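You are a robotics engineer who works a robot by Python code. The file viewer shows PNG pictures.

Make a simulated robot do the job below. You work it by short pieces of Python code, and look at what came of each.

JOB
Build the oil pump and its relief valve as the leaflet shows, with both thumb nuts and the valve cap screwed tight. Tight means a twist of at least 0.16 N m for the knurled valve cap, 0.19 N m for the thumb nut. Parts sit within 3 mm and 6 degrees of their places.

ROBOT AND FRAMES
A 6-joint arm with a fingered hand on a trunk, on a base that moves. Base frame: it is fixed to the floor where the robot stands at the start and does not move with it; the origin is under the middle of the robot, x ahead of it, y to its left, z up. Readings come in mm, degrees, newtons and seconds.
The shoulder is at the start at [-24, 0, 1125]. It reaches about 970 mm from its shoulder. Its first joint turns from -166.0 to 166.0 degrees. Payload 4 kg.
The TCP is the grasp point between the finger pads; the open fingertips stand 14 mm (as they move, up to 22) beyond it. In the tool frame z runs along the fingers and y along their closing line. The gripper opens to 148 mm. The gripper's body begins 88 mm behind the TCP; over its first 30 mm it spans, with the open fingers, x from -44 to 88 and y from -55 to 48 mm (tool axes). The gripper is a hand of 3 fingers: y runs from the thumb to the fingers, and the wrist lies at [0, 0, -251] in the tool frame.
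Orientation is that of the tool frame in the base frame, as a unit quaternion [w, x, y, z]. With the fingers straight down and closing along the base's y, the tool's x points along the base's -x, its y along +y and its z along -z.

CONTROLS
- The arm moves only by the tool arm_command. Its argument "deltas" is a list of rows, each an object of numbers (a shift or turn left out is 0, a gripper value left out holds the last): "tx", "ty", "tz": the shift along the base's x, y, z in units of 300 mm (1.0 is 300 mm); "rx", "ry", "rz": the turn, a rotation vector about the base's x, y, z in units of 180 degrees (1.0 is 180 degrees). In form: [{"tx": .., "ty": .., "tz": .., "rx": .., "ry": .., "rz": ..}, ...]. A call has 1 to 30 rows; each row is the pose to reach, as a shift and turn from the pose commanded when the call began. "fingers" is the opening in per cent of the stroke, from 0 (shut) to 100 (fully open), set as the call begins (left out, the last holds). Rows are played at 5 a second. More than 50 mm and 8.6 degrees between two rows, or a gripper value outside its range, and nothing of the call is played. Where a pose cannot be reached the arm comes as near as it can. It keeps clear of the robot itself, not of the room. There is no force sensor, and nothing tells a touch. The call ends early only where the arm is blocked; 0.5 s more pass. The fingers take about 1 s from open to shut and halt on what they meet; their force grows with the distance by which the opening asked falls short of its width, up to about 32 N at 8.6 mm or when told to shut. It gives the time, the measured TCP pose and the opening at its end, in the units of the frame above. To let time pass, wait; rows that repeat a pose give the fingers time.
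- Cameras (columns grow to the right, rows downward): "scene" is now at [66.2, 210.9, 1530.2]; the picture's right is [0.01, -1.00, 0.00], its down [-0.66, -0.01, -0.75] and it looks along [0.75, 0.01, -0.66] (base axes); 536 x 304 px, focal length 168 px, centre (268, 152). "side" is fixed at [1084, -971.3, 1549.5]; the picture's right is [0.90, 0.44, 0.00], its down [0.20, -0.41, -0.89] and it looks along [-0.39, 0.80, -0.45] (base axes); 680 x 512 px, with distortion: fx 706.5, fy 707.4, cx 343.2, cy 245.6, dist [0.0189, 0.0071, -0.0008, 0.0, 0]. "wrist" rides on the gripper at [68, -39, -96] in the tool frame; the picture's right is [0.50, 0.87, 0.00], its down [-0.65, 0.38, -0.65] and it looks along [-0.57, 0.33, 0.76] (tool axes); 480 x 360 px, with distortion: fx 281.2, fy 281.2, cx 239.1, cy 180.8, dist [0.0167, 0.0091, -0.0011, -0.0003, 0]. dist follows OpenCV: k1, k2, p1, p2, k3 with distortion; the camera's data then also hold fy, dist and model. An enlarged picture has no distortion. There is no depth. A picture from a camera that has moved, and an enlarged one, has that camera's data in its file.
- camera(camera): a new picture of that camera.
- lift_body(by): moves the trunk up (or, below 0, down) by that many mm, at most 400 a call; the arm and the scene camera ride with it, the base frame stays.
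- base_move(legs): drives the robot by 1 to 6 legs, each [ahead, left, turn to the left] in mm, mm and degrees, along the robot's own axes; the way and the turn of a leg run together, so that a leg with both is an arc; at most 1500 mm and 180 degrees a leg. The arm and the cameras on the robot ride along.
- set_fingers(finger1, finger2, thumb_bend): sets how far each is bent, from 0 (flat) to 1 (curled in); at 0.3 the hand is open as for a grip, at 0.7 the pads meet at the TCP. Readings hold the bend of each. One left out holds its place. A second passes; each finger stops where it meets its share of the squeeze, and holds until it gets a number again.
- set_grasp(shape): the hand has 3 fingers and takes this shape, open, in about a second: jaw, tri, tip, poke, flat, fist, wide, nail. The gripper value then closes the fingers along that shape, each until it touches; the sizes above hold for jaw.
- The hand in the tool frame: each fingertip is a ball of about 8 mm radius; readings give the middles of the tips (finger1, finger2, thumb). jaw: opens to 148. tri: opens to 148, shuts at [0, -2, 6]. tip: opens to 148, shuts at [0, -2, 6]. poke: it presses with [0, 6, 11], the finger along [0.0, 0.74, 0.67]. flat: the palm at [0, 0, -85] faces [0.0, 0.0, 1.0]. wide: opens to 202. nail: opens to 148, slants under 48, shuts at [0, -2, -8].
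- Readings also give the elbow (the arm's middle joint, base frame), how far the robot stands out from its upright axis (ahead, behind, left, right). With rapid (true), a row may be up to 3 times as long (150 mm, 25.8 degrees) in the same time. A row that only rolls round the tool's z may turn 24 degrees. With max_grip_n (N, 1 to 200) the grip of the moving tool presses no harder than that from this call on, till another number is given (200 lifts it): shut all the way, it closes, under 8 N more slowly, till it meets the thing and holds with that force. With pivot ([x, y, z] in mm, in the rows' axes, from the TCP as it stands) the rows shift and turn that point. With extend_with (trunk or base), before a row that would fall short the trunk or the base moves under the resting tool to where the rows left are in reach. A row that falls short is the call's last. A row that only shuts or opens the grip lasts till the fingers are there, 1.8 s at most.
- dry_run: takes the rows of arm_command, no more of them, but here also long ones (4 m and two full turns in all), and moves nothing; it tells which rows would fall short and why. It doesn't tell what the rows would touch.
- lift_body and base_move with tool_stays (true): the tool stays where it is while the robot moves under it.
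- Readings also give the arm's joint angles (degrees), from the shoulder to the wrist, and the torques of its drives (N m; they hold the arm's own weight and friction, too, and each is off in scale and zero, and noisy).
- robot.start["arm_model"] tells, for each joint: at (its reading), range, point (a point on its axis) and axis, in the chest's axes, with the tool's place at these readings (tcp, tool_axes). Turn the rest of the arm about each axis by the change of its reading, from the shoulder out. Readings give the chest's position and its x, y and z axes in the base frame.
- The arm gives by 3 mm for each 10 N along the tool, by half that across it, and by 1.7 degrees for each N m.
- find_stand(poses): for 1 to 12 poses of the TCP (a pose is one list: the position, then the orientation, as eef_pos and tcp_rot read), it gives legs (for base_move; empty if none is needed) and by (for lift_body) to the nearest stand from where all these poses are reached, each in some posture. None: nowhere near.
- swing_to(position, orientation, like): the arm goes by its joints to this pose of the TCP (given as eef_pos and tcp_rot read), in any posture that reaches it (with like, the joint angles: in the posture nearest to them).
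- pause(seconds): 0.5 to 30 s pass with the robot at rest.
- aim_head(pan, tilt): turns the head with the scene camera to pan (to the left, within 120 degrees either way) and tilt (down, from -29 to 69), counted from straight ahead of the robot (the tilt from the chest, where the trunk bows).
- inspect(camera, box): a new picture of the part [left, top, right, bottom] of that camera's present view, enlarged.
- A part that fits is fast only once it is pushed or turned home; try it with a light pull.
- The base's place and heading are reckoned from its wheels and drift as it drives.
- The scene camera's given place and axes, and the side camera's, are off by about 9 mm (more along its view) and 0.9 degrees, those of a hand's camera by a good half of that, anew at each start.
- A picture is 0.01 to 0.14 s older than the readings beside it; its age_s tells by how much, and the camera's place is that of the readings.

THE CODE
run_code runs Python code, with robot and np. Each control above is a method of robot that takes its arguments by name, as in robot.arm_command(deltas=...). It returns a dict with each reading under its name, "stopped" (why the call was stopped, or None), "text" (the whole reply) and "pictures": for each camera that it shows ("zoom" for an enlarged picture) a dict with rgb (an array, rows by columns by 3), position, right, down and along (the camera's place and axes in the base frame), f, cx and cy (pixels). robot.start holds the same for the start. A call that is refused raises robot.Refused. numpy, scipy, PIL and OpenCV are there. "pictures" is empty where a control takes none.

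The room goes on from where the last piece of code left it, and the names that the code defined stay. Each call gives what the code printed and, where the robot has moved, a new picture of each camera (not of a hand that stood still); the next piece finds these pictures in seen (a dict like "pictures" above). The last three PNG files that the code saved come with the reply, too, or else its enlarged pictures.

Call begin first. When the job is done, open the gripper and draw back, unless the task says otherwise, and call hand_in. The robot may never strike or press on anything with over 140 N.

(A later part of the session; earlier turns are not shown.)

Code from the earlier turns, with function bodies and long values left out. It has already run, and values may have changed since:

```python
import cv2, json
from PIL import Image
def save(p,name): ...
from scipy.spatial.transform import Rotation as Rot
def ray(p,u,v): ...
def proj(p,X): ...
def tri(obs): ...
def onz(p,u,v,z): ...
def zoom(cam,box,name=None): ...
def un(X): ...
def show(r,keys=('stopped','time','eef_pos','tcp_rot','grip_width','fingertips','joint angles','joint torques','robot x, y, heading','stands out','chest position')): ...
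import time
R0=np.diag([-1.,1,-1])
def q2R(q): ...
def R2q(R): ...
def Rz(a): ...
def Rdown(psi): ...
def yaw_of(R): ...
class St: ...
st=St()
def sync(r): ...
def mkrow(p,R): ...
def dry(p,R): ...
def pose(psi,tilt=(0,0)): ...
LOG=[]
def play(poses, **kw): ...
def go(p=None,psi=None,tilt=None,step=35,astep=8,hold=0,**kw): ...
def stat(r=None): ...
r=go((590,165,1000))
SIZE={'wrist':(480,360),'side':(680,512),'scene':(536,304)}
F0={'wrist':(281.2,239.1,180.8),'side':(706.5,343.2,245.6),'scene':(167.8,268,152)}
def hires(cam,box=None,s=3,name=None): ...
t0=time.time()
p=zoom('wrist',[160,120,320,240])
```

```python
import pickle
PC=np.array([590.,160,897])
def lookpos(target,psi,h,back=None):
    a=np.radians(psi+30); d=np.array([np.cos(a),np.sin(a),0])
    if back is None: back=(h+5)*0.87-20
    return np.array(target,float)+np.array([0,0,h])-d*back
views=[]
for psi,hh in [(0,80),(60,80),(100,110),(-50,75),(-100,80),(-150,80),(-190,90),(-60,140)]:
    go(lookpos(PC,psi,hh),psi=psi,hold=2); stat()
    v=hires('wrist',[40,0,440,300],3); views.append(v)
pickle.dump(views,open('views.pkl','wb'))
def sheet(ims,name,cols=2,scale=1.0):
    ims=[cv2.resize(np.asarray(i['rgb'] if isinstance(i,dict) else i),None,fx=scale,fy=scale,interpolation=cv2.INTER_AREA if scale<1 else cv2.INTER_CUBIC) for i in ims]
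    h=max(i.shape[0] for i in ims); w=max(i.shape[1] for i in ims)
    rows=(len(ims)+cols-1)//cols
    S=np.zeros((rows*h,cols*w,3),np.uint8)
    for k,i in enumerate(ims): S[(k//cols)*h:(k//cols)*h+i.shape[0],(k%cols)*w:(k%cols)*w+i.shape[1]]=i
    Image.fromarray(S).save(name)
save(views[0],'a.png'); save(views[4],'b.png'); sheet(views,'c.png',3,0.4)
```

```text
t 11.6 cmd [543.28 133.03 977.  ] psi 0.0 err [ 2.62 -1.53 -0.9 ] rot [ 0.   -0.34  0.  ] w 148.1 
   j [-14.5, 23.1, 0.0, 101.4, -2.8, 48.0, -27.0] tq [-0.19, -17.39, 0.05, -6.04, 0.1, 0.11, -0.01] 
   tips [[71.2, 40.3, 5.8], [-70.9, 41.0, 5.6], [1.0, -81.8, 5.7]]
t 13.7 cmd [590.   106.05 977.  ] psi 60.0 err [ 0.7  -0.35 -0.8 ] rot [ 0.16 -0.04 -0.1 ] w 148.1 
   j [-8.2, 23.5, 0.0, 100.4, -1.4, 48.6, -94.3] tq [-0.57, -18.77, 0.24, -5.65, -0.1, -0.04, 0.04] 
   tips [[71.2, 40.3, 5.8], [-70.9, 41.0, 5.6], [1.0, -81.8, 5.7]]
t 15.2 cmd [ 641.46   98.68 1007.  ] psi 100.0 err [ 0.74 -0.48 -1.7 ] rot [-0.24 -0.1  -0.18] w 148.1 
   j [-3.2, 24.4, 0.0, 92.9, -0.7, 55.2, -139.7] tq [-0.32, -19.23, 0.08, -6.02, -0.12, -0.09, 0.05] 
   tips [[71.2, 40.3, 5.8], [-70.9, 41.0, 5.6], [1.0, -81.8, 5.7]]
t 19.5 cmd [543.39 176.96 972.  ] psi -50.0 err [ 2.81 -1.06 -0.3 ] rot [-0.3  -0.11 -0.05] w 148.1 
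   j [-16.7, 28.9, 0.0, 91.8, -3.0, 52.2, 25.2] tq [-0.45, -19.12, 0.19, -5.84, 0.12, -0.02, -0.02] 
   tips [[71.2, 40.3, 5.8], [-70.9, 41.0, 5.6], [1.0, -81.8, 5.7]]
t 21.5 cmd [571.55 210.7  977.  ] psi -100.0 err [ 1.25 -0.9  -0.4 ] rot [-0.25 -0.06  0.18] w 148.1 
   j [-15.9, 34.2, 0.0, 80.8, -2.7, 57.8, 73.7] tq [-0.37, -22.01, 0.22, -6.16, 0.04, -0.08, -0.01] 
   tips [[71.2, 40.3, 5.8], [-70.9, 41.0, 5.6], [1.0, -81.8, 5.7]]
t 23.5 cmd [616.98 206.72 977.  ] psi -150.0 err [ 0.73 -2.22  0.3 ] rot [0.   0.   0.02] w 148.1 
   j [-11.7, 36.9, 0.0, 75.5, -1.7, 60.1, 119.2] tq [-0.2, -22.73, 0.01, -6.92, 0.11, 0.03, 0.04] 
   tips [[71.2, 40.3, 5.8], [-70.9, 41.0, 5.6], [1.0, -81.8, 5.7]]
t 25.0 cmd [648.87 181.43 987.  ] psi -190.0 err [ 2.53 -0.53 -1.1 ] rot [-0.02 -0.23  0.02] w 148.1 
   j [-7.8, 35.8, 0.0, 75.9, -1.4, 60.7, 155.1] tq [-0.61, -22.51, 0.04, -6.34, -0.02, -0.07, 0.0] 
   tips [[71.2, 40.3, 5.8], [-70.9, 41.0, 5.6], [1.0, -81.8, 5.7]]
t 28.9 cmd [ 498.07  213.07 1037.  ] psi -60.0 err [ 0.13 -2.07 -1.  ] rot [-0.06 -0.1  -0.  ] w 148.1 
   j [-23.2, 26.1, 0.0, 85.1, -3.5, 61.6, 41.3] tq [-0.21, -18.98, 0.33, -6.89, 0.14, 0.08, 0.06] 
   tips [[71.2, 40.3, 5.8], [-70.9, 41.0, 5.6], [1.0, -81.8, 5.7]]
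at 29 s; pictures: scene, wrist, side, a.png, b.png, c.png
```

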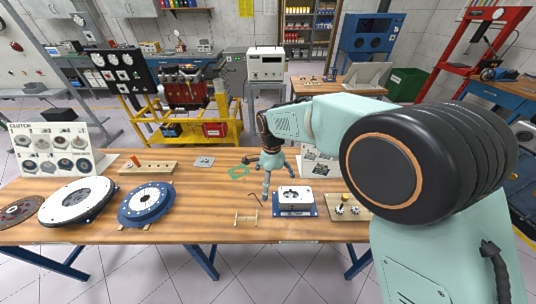

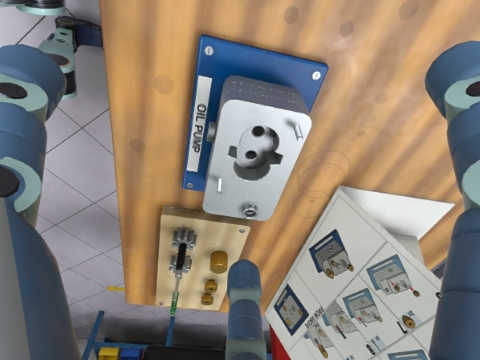

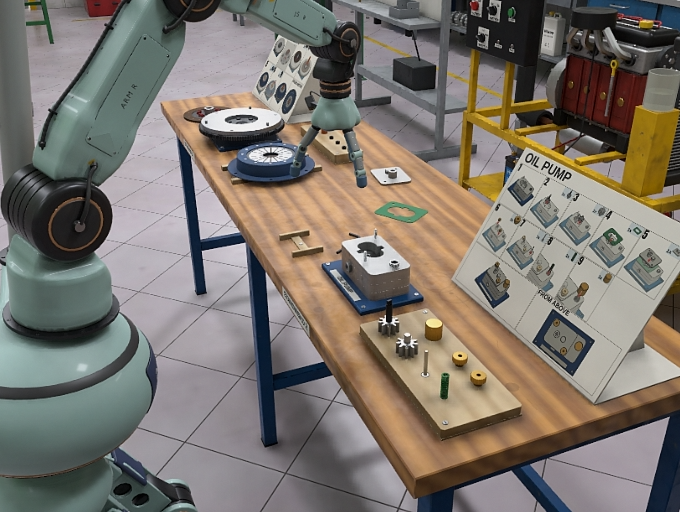

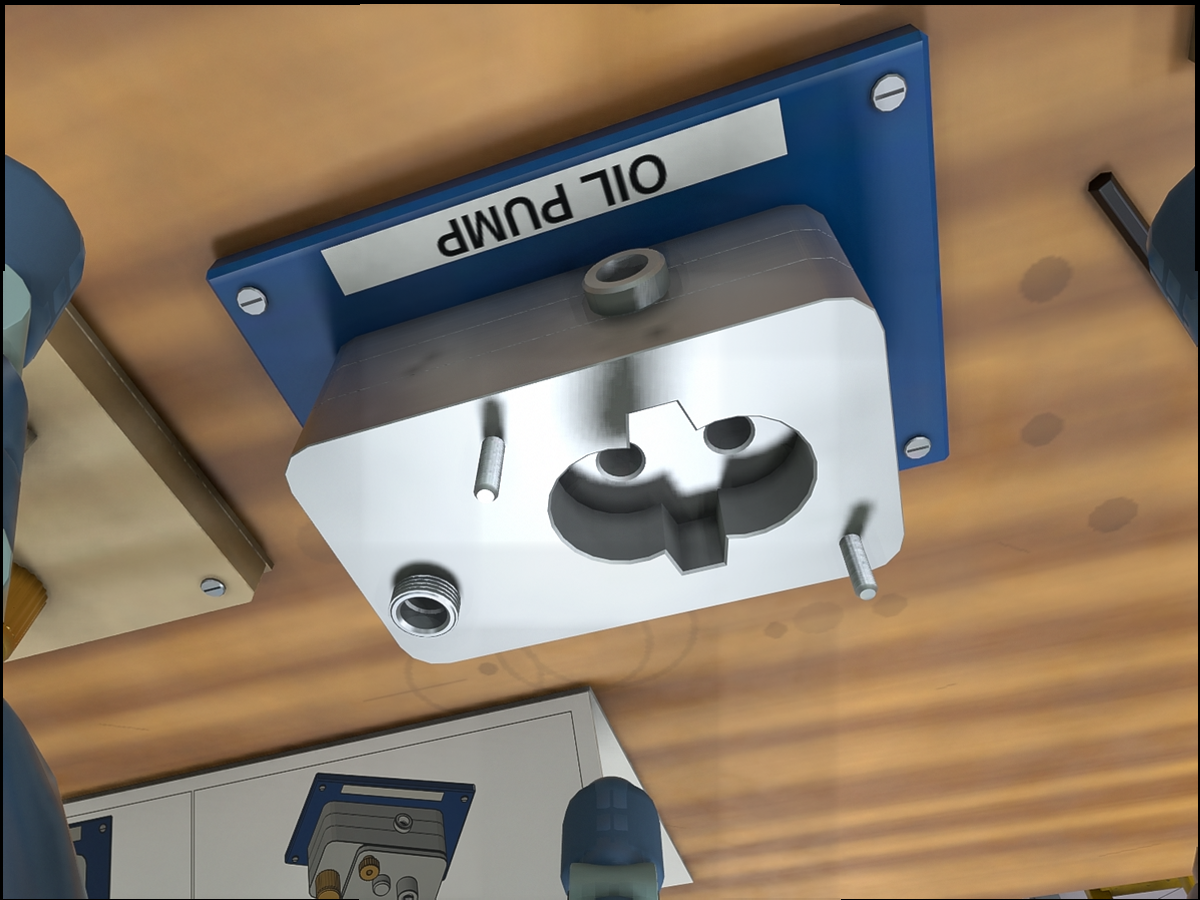

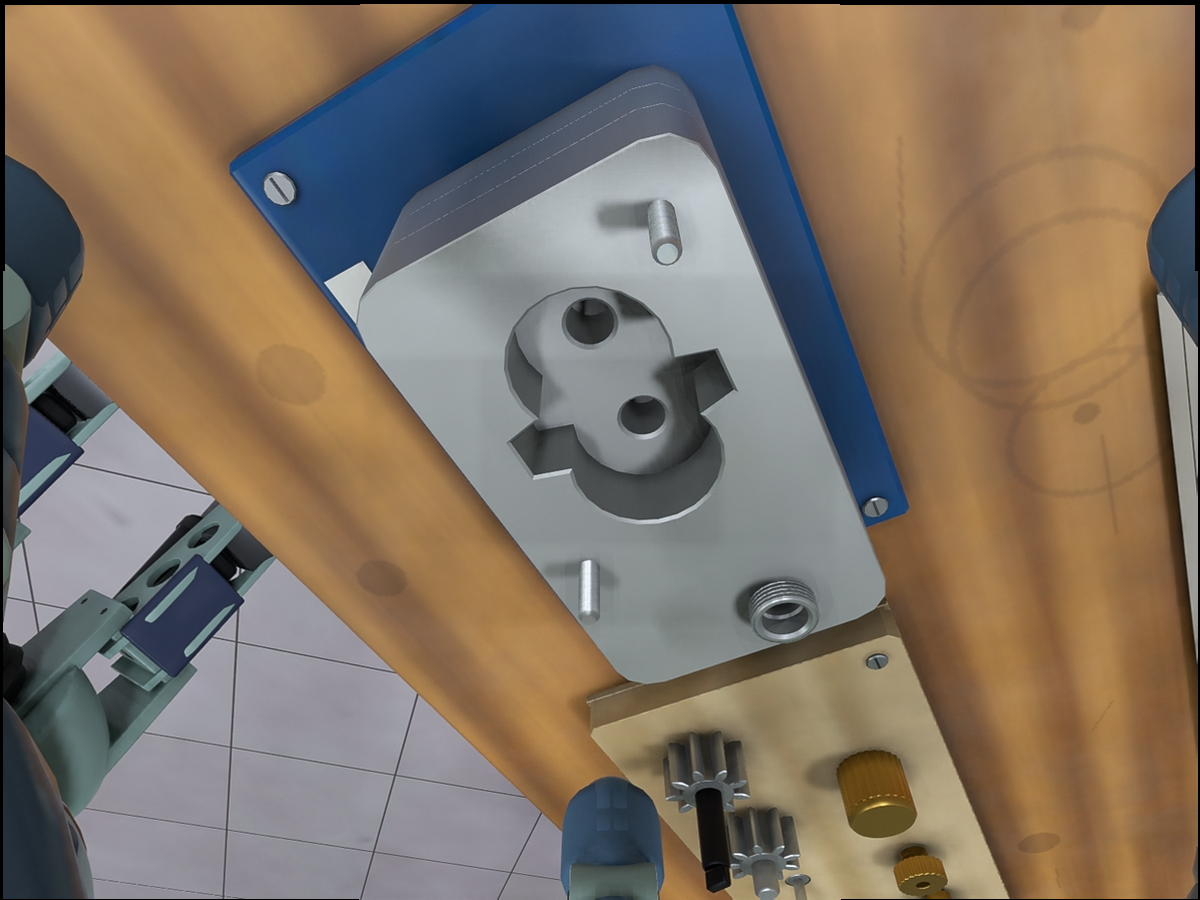

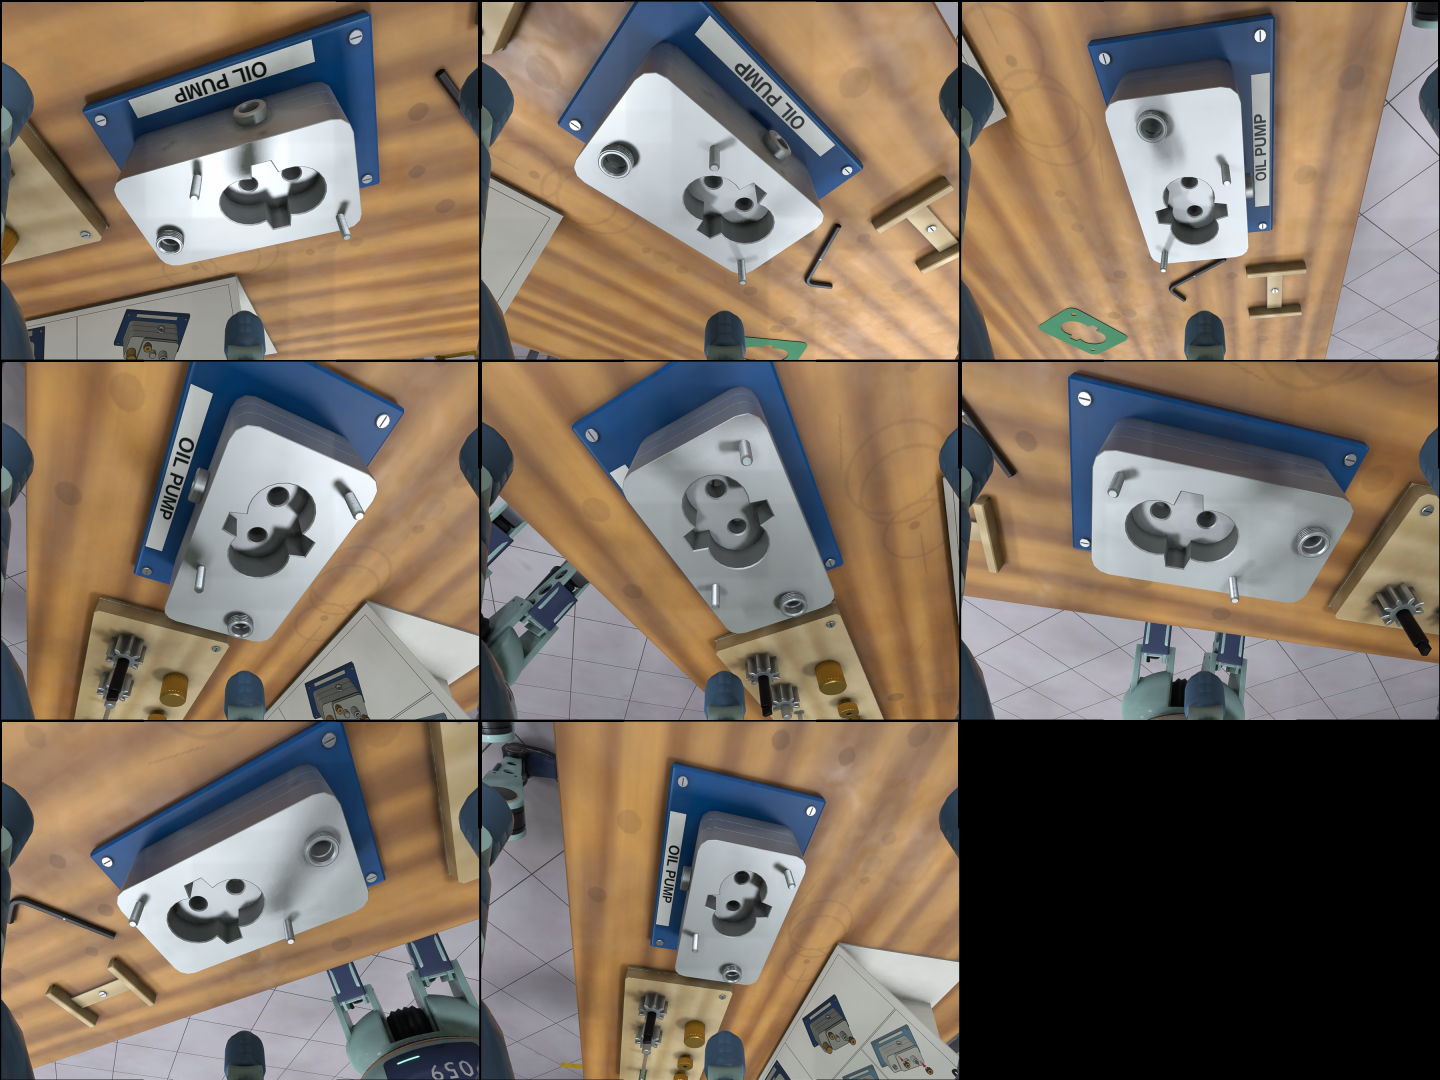

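```python
from scipy.optimize import least_squares
from scipy.ndimage import map_coordinates, gaussian_filter
clk=[dict(sFL=(889,92),sFR=(251,300),sBL=(917,447),tBL=(213,587),stF=(485,495),stB=(868,594),V=(424,609),hD=(729,432),hI=(621,459)),
 dict(sFL=(367,170),sBR=(94,125),stF=(234,164),stB=(262,280),V=(136,161),hD=(264,204)),
 dict(sFR=(300,36),sBR=(144,59),sFL=(302,226),V=(191,127),stF=(267,181),stB=(203,269),hD=(234,211),hI=(229,181)),
 dict(sBL=(383,61),sFR=(146,211),stF=(199,228),stB=(359,156),V=(239,268),hD=(277,136),hI=(257,174),tBL=(216,289)),
 dict(sFL=(280,188),sBR=(875,507),tBL=(876,661),stB=(667,254),stF=(589,617),V=(783,616),hD=(590,322),hI=(642,416)),
 dict(sBL=(124,39),sFL=(124,182),sBR=(390,99),tBL=(467,150),stB=(153,131),stF=(275,239),V=(352,183),hD=(200,150),hI=(246,159)),
 dict(sBL=(107,141),sBR=(328,20),sFR=(371,157),stB=(133,202),stF=(291,220),V=(322,129),hD=(198,182),hI=(235,166)),
 dict(sFL=(203,61),sBL=(331,91),sFR=(179,222),tBL=(242,277),stB=(312,165),stF=(215,228),V=(252,254),hD=(261,158),hI=(253,185))]
obs=[{k:(np.array(v,float) if i in(0,4) else np.array(v,float)*2.5+0.75) for k,v in c.items()} for i,c in enumerate(clk)]
def camR(p): 
    M=np.stack([p['right'],p['down'],p['along']],1); u,_,vt=np.linalg.svd(M); return u@vt
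# nominal camera in tool frame
Rs=[];ts=[]
for v in views:
    Rt=q2R(v['read']['tcp_rot']); Rs.append(Rt.T@camR(v)); ts.append(Rt.T@(v['position']-np.array(v['read']['eef_pos'])))
print(np.array(ts)); Rtc0=Rot.from_matrix(Rs).mean().as_matrix(); ttc0=np.mean(ts,0); print(Rtc0.round(4).tolist(),ttc0)
print([np.degrees((Rot.from_matrix(a)*Rot.from_matrix(Rtc0).inv()).magnitude()).round(2) for a in Rs])
def rv(w): return Rot.from_rotvec(w).as_matrix()
def pin(Rc,tc,f,cx,cy,X):
    c=(np.atleast_2d(X)-tc)@Rc; return np.stack([f*c[:,0]/c[:,2]+cx,f*c[:,1]/c[:,2]+cy],1)
def BA(views,obs,sig=2.0,src='read'):
    names=sorted({k for o in obs for k in o})
    X0=np.array([tri([(v,*o[k]) for v,o in zip(views,obs) if k in o])[0] for k in names])
    nv=len(views)
    base=[]
    for v in views:
        if src=='read': base.append((camR(v)@Rtc0.T, np.array(v['read']['eef_pos'])))
        else: base.append((pose(v['cmd'][1],v['cmd'][2]),v['cmd'][0]))
    def un_(x):
        Rtc=rv(x[:3])@Rtc0; ttc=ttc0+x[3:6]; d=x[6:6+6*nv].reshape(nv,6); X=x[6+6*nv:].reshape(-1,3); return Rtc,ttc,d,X
    def f(x):
        Rtc,ttc,d,X=un_(x); res=[x[:3]/np.radians(0.8),x[3:6]/6]
        for i,(v,o) in enumerate(zip(views,obs)):
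            Rt=rv(d[i,:3])@base[i][0]; pt=base[i][1]+d[i,3:]
            ks=list(o); uv=pin(Rt@Rtc,pt+Rt@ttc,v['f'],v['cx'],v['cy'],X[[names.index(k) for k in ks]])
            res.append(((uv-np.array([o[k] for k in ks]))/sig).ravel())
            res.append(d[i,:3]/np.radians(0.12)); res.append(d[i,3:]/0.8)
        return np.concatenate(res)
    s=least_squares(f,np.r_[np.zeros(6+6*nv),X0.ravel()],loss='soft_l1',x_scale='jac')
    Rtc,ttc,d,X=un_(s.x)
    cov=np.linalg.inv(s.jac.T@s.jac)
    print('cost',s.cost,'he rot',np.degrees(s.x[:3]),'t',s.x[3:6],'sd',np.degrees(np.sqrt(np.diag(cov))[:3]),np.sqrt(np.diag(cov))[3:6])
    print(np.c_[np.degrees(d[:,:3]),d[:,3:]])
    cams=[]
    for i,v in enumerate(views):
        Rt=rv(d[i,:3])@base[i][0]; pt=base[i][1]+d[i,3:]; Rc=Rt@Rtc
        c=dict(v); c.update(position=pt+Rt@ttc,right=Rc[:,0],down=Rc[:,1],along=Rc[:,2],tool=(pt,Rt)); cams.append(c)
    return Rtc,ttc,dict(zip(names,X)),cams
Rtc,ttc,P,cams=BA(views,obs,src='cmd')
Rtc,ttc,P,cams=BA(views,obs)
for k in P: print(k,P[k])
```

```text
[[ 69.72 -40.4  -97.62]
 [ 68.32 -39.34 -96.02]
 [ 67.85 -38.47 -96.67]
 [ 68.11 -39.76 -95.79]
 [ 66.4  -40.21 -96.84]
 [ 67.09 -39.77 -95.4 ]
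 [ 66.79 -39.24 -96.22]
 [ 68.55 -39.33 -97.46]]
[[0.501, -0.6552, -0.5654], [0.8654, 0.3788, 0.3279], [-0.0006, -0.6536, 0.7568]] [ 67.85 -39.56 -96.5 ]
[np.float64(0.09), np.float64(0.12), np.float64(0.09), np.float64(0.1), np.float64(0.05), np.float64(0.08), np.float64(0.16), np.float64(0.17)]
cost 22.502054798787167 he rot [-0.19 -0.07  0.17] t [-3.88 -1.17  0.05] sd [0.15 0.19 0.64] [2.33 1.9  6.  ]
[[ 0.04 -0.03 -0.06  0.29 -0.25 -0.27]
 [ 0.03  0.02  0.01 -0.19  0.97  0.27]
 [-0.05 -0.01 -0.   -0.2  -0.54 -0.64]
 [-0.06 -0.02 -0.01  0.41  0.06  0.27]
 [-0.03 -0.01  0.05 -0.51  0.51  0.52]
 [ 0.04  0.03  0.   -0.24 -0.21  0.15]
 [-0.02 -0.05 -0.01  0.76  0.04 -0.71]
 [ 0.02  0.03  0.01 -0.15 -0.27  0.2 ]]
cost 19.695653804004163 he rot [-0.28 -0.09 -0.02] t [-3.06 -2.16 -0.15] sd [0.15 0.19 0.64] [2.34 1.99 5.99]
[[ 0.04 -0.   -0.03 -0.52  0.02 -0.29]
 [-0.   -0.02  0.01  0.84  0.47  0.15]
 [-0.01 -0.02  0.02  0.17 -0.26  0.06]
 [-0.01  0.02  0.   -0.28  0.15 -0.27]
 [-0.02  0.01 -0.02 -0.41  0.11  0.27]
 [ 0.06 -0.    0.02  0.32  0.36 -0.44]
 [-0.07  0.01 -0.03 -0.67 -0.76 -0.04]
 [-0.01 -0.03  0.04  0.72 -0.22  0.63]]
V [654.49 133.86 903.77]
hD [575.38 187.71 876.25]
hI [598.27 166.55 875.92]
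sBL [565.59 261.78 843.11]
sBR [698.94 140.8  843.28]
sFL [490.46 179.9  842.69]
sFR [623.52  57.85 842.7 ]
stB [577.3  226.2  918.18]
stF [596.95 127.54 917.51]
tBL [738.25  76.45 850.24]
at 29 s; pictures: none, as the robot has not moved
```

```python
def ortho(c,C,half=10,res=0.1,ang=0):
    n=int(round(2*half/res))+1; g=np.linspace(-half,half,n)
    xx,yy=np.meshgrid(g,-g); a=np.radians(ang)
    X=np.stack([C[0]+xx*np.cos(a)-yy*np.sin(a),C[1]+xx*np.sin(a)+yy*np.cos(a),np.full_like(xx,C[2])],-1).reshape(-1,3)
    uv=pin(camR(c),np.array(c['position']),c['f'],c['cx'],c['cy'],X).reshape(n,n,2).astype(np.float32)
    return cv2.remap(c['rgb'],uv[...,0],uv[...,1],cv2.INTER_CUBIC)
PC=np.array([600.,165,897])
extra=[((0,0),-40,(-45,0,90)),((0,0),-40,(-60,70,90)),((0,0),-40,(-70,-70,90)),((0,0),-40,(-150,20,90)),((0,22),-30,(0,0,90)),((0,-20),-30,(-100,0,90)),((22,0),-30,(-50,-30,100)),((-22,0),-30,(-50,30,100))]
for tl,psi,off in extra:
    go(PC+np.array(off),psi=psi,tilt=tl,hold=2); stat()
    v=hires('wrist',[40,0,440,300],3); views.append(v)
go(PC+np.array([-50,0,120]),tilt=(0,0))
pickle.dump(views,open('views.pkl','wb'))
sheet(views[8:],'c.png',3,0.4)
sheet([ortho(c,P[k],11,0.15) for k in sorted(P) for c in cams],'a.png',8)
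```

```text
t 30.1 cmd [555. 165. 987.] psi -40.0 err [-1.5 -2.1  1.5] rot [-0.15 -0.07  0.01] w 148.1 
   j [-15.3, 26.5, 0.0, 93.0, -2.7, 53.3, 13.6] tq [-0.67, -18.72, 0.14, -6.35, -0.04, -0.04, 0.02] 
   tips [[71.2, 40.3, 5.8], [-70.9, 41.0, 5.6], [1.0, -81.8, 5.7]]
t 31.3 cmd [540. 235. 987.] psi -40.0 err [0.8 0.6 1.1] rot [-0.23 -0.28  0.01] w 148.1 
   j [-19.9, 34.9, 0.0, 78.0, -3.3, 60.2, 18.2] tq [-0.69, -22.18, 0.06, -6.23, 0.12, -0.05, 0.0] 
   tips [[71.2, 40.3, 5.8], [-70.9, 41.0, 5.6], [1.0, -81.8, 5.7]]
t 32.8 cmd [530.  95. 987.] psi -40.0 err [-0.4 -0.3 -0.3] rot [-0.12 -0.32  0.01] w 148.1 
   j [-13.8, 17.5, 0.0, 109.0, -2.8, 46.0, 12.5] tq [-0.68, -16.55, 0.1, -5.38, -0.02, 0.11, 0.05] 
   tips [[71.2, 40.3, 5.8], [-70.9, 41.0, 5.6], [1.0, -81.8, 5.7]]
t 34.2 cmd [450. 185. 987.] psi -40.0 err [ 0.5 -0.4  0.1] rot [-0.23 -0.28  0.01] w 148.1 
   j [-27.0, 24.4, 0.0, 97.8, -4.7, 51.2, 26.7] tq [-0.6, -18.7, 0.12, -5.83, 0.12, -0.05, 0.0] 
   tips [[71.2, 40.3, 5.8], [-70.9, 41.0, 5.6], [1.0, -81.8, 5.7]]
t 36.0 cmd [600. 165. 987.] psi -30.0 err [ 1.3 -2.7 -3.3] rot [ 0.25 -0.1  -0.05] w 148.1 
   j [-3.2, 39.2, 0.0, 72.7, 16.9, 75.5, -16.5] tq [-0.29, -23.12, 0.18, -5.95, 0.22, 0.23, 0.07] 
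   tips [[71.2, 40.3, 5.8], [-70.9, 41.0, 5.6], [1.0, -81.8, 5.7]]
t 37.7 cmd [500. 165. 987.] psi -30.0 err [ 1.7 -1.3 -1.2] rot [ 0.03  0.07 -0.01] w 148.1 
   j [-30.1, 22.3, 0.0, 105.3, -33.4, 46.0, 40.0] tq [-0.61, -17.07, 0.11, -5.9, -0.14, 0.17, -0.01] 
   tips [[71.2, 40.3, 5.8], [-70.9, 41.0, 5.6], [1.0, -81.8, 5.7]]
t 39.0 cmd [550. 135. 997.] psi -30.0 err [-0.3 -2.  -0.6] rot [-0.04 -0.03 -0.  ] w 148.1 
   j [-7.5, 14.1, 0.0, 116.1, 26.7, 26.8, -28.4] tq [-0.54, -14.85, 0.09, -5.93, 0.14, -0.11, 0.06] 
   tips [[71.2, 40.3, 5.8], [-70.9, 41.0, 5.6], [1.0, -81.8, 5.7]]
t 40.8 cmd [550. 195. 997.] psi -30.0 err [-0.4 -1.2 -2.2] rot [ 0.25 -0.13  0.06] w 148.1 
   j [-20.8, 44.2, 0.0, 61.9, -10.9, 87.2, 10.4] tq [-0.66, -24.4, 0.13, -6.31, -0.01, 0.31, -0.02] 
   tips [[71.2, 40.3, 5.8], [-70.9, 41.0, 5.6], [1.0, -81.8, 5.7]]
at 42 s; pictures: scene, wrist, side, c.png, a.png
```

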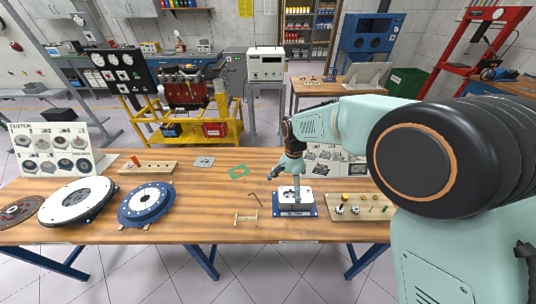

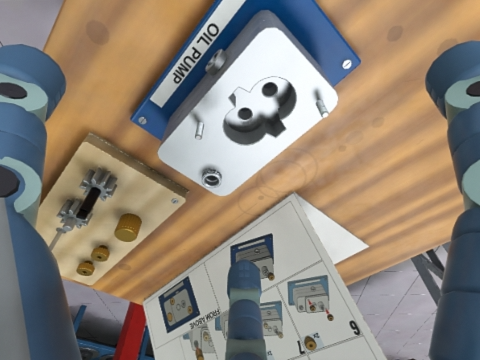

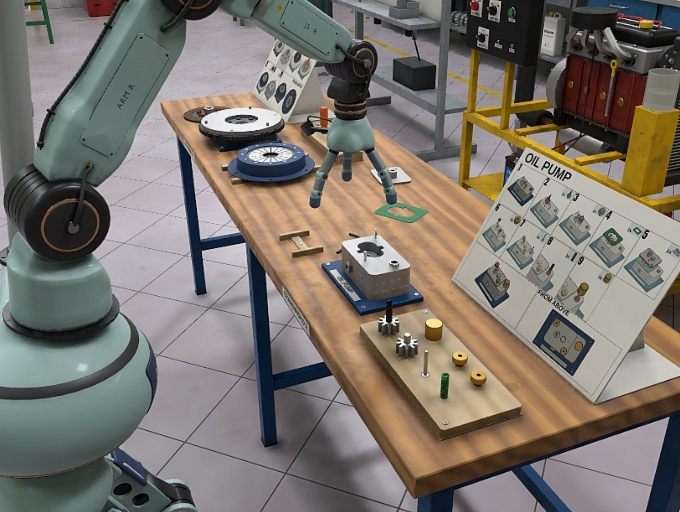

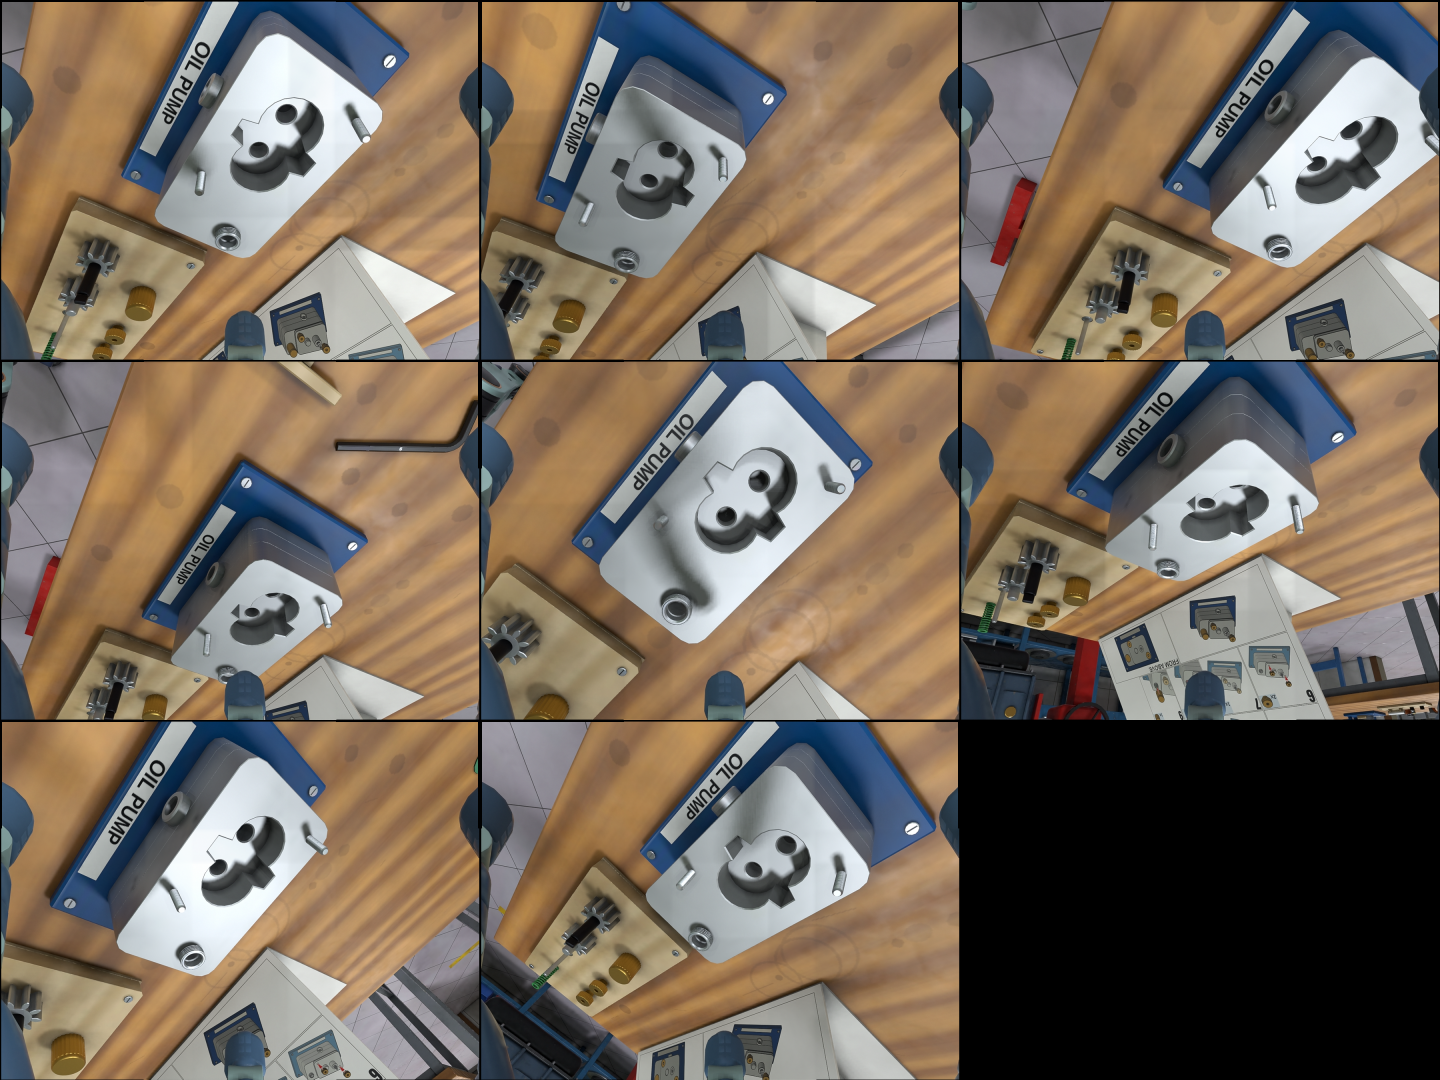

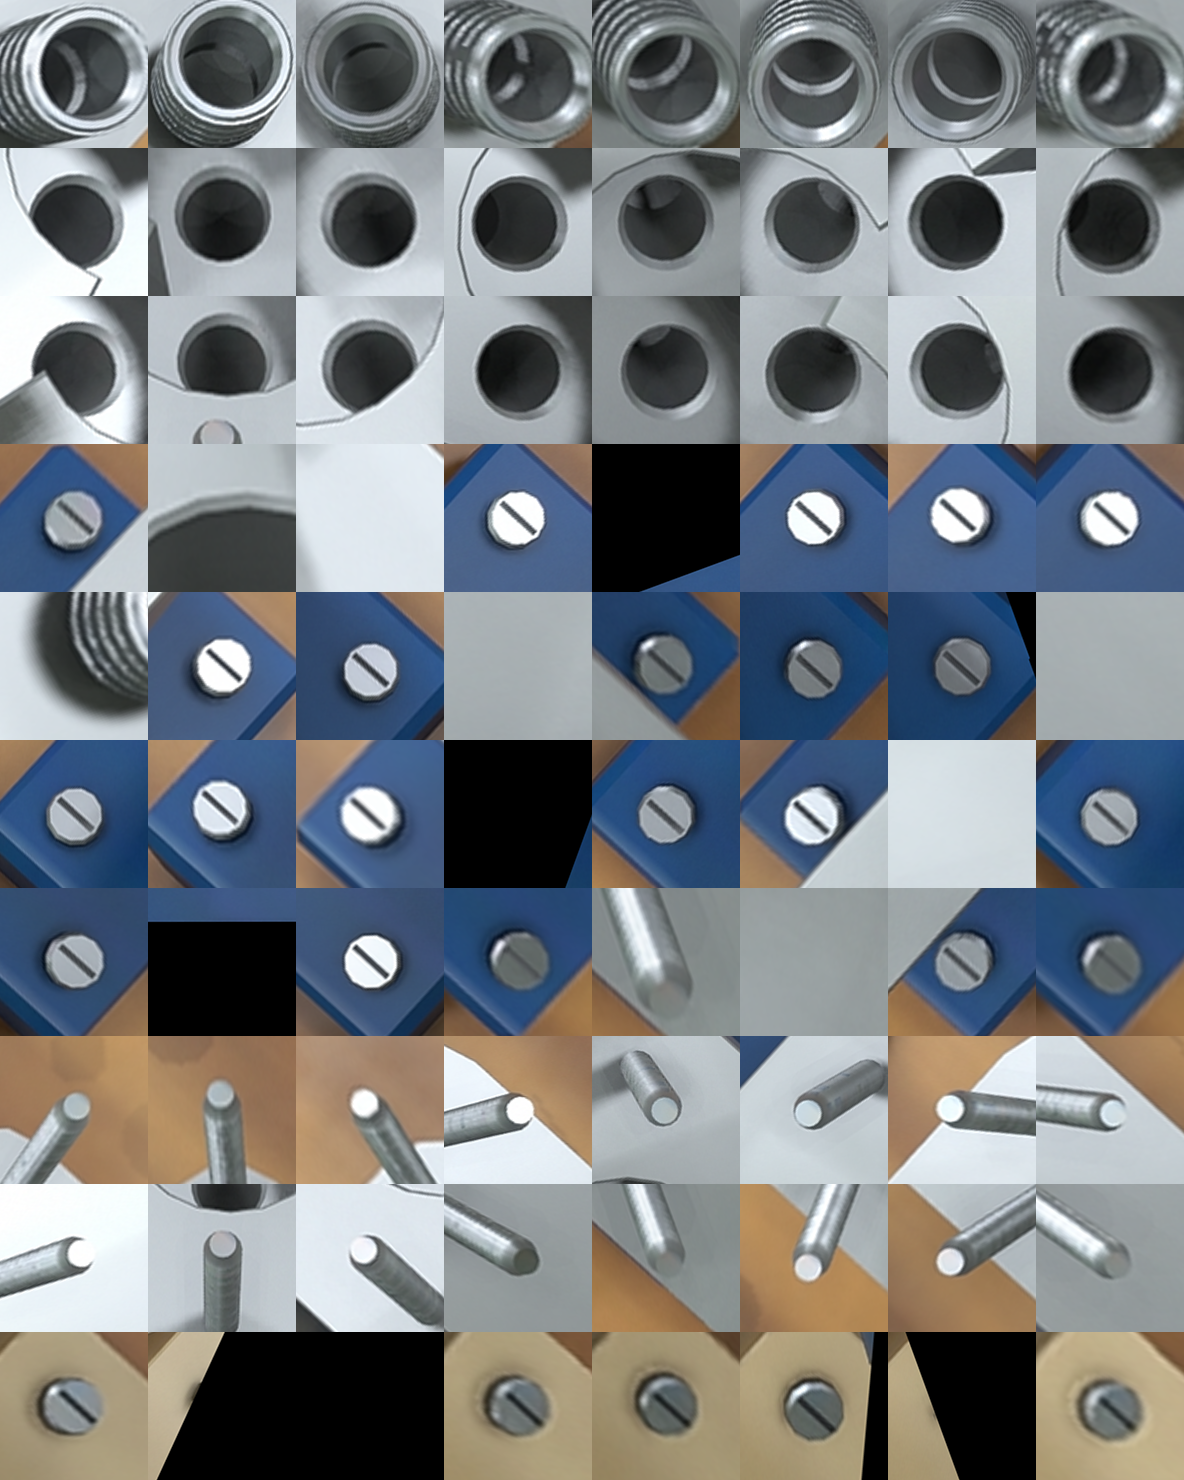

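```python
def cam_from(v,src='read'):
    if src=='read': Rt=camR(v)@Rtc0.T; pt=(np.array(v['read']['eef_pos'])+(v['position']-Rt@ttc0))/2
    else: Rt=pose(v['cmd'][1],v['cmd'][2]); pt=v['cmd'][0]
    return cam_at(v,pt,Rt)
def cam_at(v,pt,Rt):
    Rc=Rt@Rtc; c=dict(v); c.update(position=pt+Rt@ttc,right=Rc[:,0],down=Rc[:,1],along=Rc[:,2],tool=(pt,Rt)); return c
def pj(c,X):
    uv=pin(camR(c),np.array(c['position']),c['f'],c['cx'],c['cy'],np.array(X,float)); return uv[0] if np.ndim(X)==1 else uv
def peak(S):
    j,i=np.unravel_index(np.argmax(S),S.shape); di=dj=0
    if 0<i<S.shape[1]-1: di=0.5*(S[j,i-1]-S[j,i+1])/(S[j,i-1]-2*S[j,i]+S[j,i+1]-1e-12)
    if 0<j<S.shape[0]-1: dj=0.5*(S[j-1,i]-S[j+1,i])/(S[j-1,i]-2*S[j,i]+S[j+1,i]-1e-12)
    return i+di,j+dj,S[j,i]
def circ_score(im,r,res,arc=None):
    g=cv2.GaussianBlur(im.astype(np.float32),(0,0),1.0)
    gx=cv2.Sobel(g,cv2.CV_32F,1,0)/8; gy=cv2.Sobel(g,cv2.CV_32F,0,1)/8
    m=(gx**2+gy**2); k=m.argmax(2)[...,None]
    gx=np.take_along_axis(gx,k,2)[...,0]; gy=np.take_along_axis(gy,k,2)[...,0]; m=np.hypot(gx,gy)+1e-6
    w=m**0.5
    c2=w*(gx**2-gy**2)/m**2; s2=w*2*gx*gy/m**2
    n=int(r/res)+3; yy,xx=np.mgrid[-n:n+1,-n:n+1]; rr=np.hypot(xx,yy); th=np.arctan2(yy,xx)
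    K=np.exp(-0.5*((rr-r/res)/0.8)**2)
    if arc is not None: K=K*(np.cos(-th-arc[0])>np.cos(arc[1]))
    K/=K.sum()
    return cv2.filter2D(c2,-1,(K*np.cos(2*th)).astype(np.float32))+cv2.filter2D(s2,-1,(K*np.sin(2*th)).astype(np.float32))+cv2.filter2D(w,-1,K.astype(np.float32))*0.5
def find_circle(c,C,r,search=2.5,res=0.1,arc=None):
    half=round(r+search+1.0); im=ortho(c,C,half,res); n=im.shape[0]//2; s=int(search/res)
    S=circ_score(im,r,res,arc)[n-s:n+s+1,n-s:n+s+1]
    i,j,sc=peak(S)
    return np.array([C[0]+(i-s)*res,C[1]-(j-s)*res,C[2]]),sc
def best_r(c,C,rs,search=1.5,arc=None):
    o=[(find_circle(c,C,r,search,arc=arc),r) for r in rs]
    return [(round(float(r),2),round(float(a[1]),2)) for a,r in o]
def slot_tpl(a,res=0.1):
    g=np.arange(-37,38)*res; xx,yy=np.meshgrid(g,-g); a=np.radians(a)
    u=xx*np.cos(a)+yy*np.sin(a); v=-xx*np.sin(a)+yy*np.cos(a)
    T=1-((abs(u)<3.2)&(abs(v)<0.5)).astype(np.float32); T=cv2.GaussianBlur(T,(0,0),2)
    return T,(np.hypot(xx,yy)<3.7).astype(np.float32)
def find_screw(c,C,search=2.5,a=-42.5):
    res=0.1; T,M=slot_tpl(a); im=ortho(c,C,3.7+search,res).astype(np.float32)[...,:2].mean(2)
    S=np.nan_to_num(cv2.matchTemplate(im,T,cv2.TM_CCOEFF_NORMED,mask=M),nan=0,posinf=0,neginf=0); i,j,sc=peak(S); s=(S.shape[0]-1)/2
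    return np.array([C[0]+(i-s)*res,C[1]-(j-s)*res,C[2]]),sc
print(best_r(cams[5],P['V'],np.arange(5.5,9.6,0.2)))
print(best_r(cams[3],P['hI'],np.arange(5.5,7.6,0.15)))
print(best_r(cams[5],P['stB'],np.arange(1.5,2.6,0.1)))
print(best_r(cams[5],P['sBL'],np.arange(3.5,4.6,0.1)))
print([find_screw(c,P['sFL']) for c in cams])
```

```text
[(5.5, 2.76), (5.7, 2.57), (5.9, 2.39), (6.1, 2.51), (6.3, 3.02), (6.5, 3.86), (6.7, 5.48), (6.9, 5.13), (7.1, 4.2), (7.3, 4.24), (7.5, 3.9), (7.7, 3.68), (7.9, 3.33), (8.1, 3.98), (8.3, 4.01), (8.5, 4.06), (8.7, 4.18), (8.9, 4.04), (9.1, 4.26), (9.3, 4.16), (9.5, 4.75)]
[(5.5, 3.06), (5.65, 3.27), (5.8, 3.71), (5.95, 4.87), (6.1, 5.88), (6.25, 5.73), (6.4, 5.39), (6.55, 4.91), (6.7, 4.4), (6.85, 4.11), (7.0, 4.41), (7.15, 5.04), (7.3, 4.57), (7.45, 3.91)]
[(1.5, 3.99), (1.6, 4.22), (1.7, 4.78), (1.8, 5.95), (1.9, 7.33), (2.0, 7.18), (2.1, 6.44), (2.2, 5.65), (2.3, 4.75), (2.4, 4.51), (2.5, 4.35)]
[(3.5, 4.83), (3.6, 5.34), (3.7, 6.65), (3.8, 8.45), (3.9, 9.15), (4.0, 8.49), (4.1, 6.86), (4.2, 6.38), (4.3, 5.92), (4.4, 5.42), (4.5, 5.01)]
[(array([490.66, 179.88, 842.69]), np.float32(0.9489834)), (array([490.15, 180.88, 842.69]), np.float32(0.9493085)), (array([490.17, 179.9 , 842.69]), np.float32(0.983388)), (array([487.96, 182.4 , 842.69]), np.float32(0.0)), (array([490.35, 179.5 , 842.69]), np.float32(0.9580764)), (array([490.07, 179.31, 842.69]), np.float32(0.975404)), (array([489.37, 178.24, 842.69]), np.float32(0.041375607)), (array([490.55, 179.29, 842.69]), np.float32(0.9584575))]
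at 42 s; pictures: none, as the robot has not moved
```

```python
RAD=dict(V=6.75,hD=6.2,hI=6.2,stB=1.95,stF=1.95)
def detect(c,P,search=2.5,keys=None):
    o={};H,W=c['rgb'].shape[:2]
    for k in (keys or P):
        uv=pj(c,P[k])
        if not(15<uv[0]<W-15 and 15<uv[1]<H-15): continue
        if k in RAD:
            X,s=find_circle(c,P[k],RAD[k],search)
            ok=s>3.3
        else:
            X,s=find_screw(c,P[k],search); ok=s>0.8
        if ok and np.abs(X-P[k]).max()<search-0.15: o[k]=pj(c,X)
    return o
cams=cams[:8]+[cam_from(v) for v in views[8:]]
for it,s in enumerate([3.0,2.0,1.0]):
    obs=[detect(c,P,s) for c in cams]
    Rtc,ttc,P,cams=BA(views,obs,sig=0.7)
    print([len(o) for o in obs])
for c,o in zip(cams,obs): print({k:round(float(np.linalg.norm(pj(c,P[k])-o[k])),1) for k in o})
for k in P: print(k,P[k])
_=BA(views,obs,sig=0.7,src='cmd')
for k in P: print(k,_[2][k])
```

```text
Traceback (most recent call last):
  File "code15", line 18, in <module>
    Rtc,ttc,P,cams=BA(views,obs,sig=0.7)
                   ~~^^^^^^^^^^^^^^^^^^^
  File "code12", line 42, in BA
    s=least_squares(f,np.r_[np.zeros(6+6*nv),X0.ravel()],loss='soft_l1',x_scale='jac')
  File "code12", line 39, in f
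    res.append(((uv-np.array([o[k] for k in ks]))/sig).ravel())
                 ~~^~~~~~~~~~~~~~~~~~~~~~~~~~~~~
ValueError: operands could not be broadcast together with shapes (0,2) (0,)
at 42 s; pictures: none, as the robot has not moved
```

```python
print([list(o) for o in obs])
sheet([ortho(c,P[k],11,0.15) for k in sorted(P) for c in cams[8:]],'a.png',8)
```

```text
[['V', 'hD', 'hI', 'sBL', 'sFL', 'sFR', 'stB', 'stF', 'tBL'], ['V', 'hD', 'hI', 'sBR', 'sFL', 'stB', 'stF'], ['V', 'hD', 'hI', 'sBR', 'sFL', 'sFR', 'stB', 'stF'], ['V', 'hD', 'hI', 'sBL', 'sFR', 'stB', 'stF', 'tBL'], ['V', 'hD', 'hI', 'sBR', 'sFL', 'stB', 'tBL'], ['V', 'hD', 'hI', 'sBL', 'sBR', 'sFL', 'stB', 'stF', 'tBL'], ['V', 'hD', 'hI', 'sBL', 'sBR', 'sFR', 'stB', 'stF'], ['V', 'hD', 'hI', 'sBL', 'sFL', 'sFR', 'stB', 'tBL'], ['V', 'hD', 'hI', 'sBL', 'sFR', 'stB', 'stF', 'tBL'], ['V', 'hD', 'hI', 'sBL', 'stB', 'tBL'], ['V', 'hD', 'hI', 'sFR', 'stF', 'tBL'], ['hI', 'sBL', 'sFL', 'sFR', 'stB', 'tBL'], ['V', 'hD'], ['V', 'sFR', 'tBL'], [], []]
at 42 s; pictures: a.png
```

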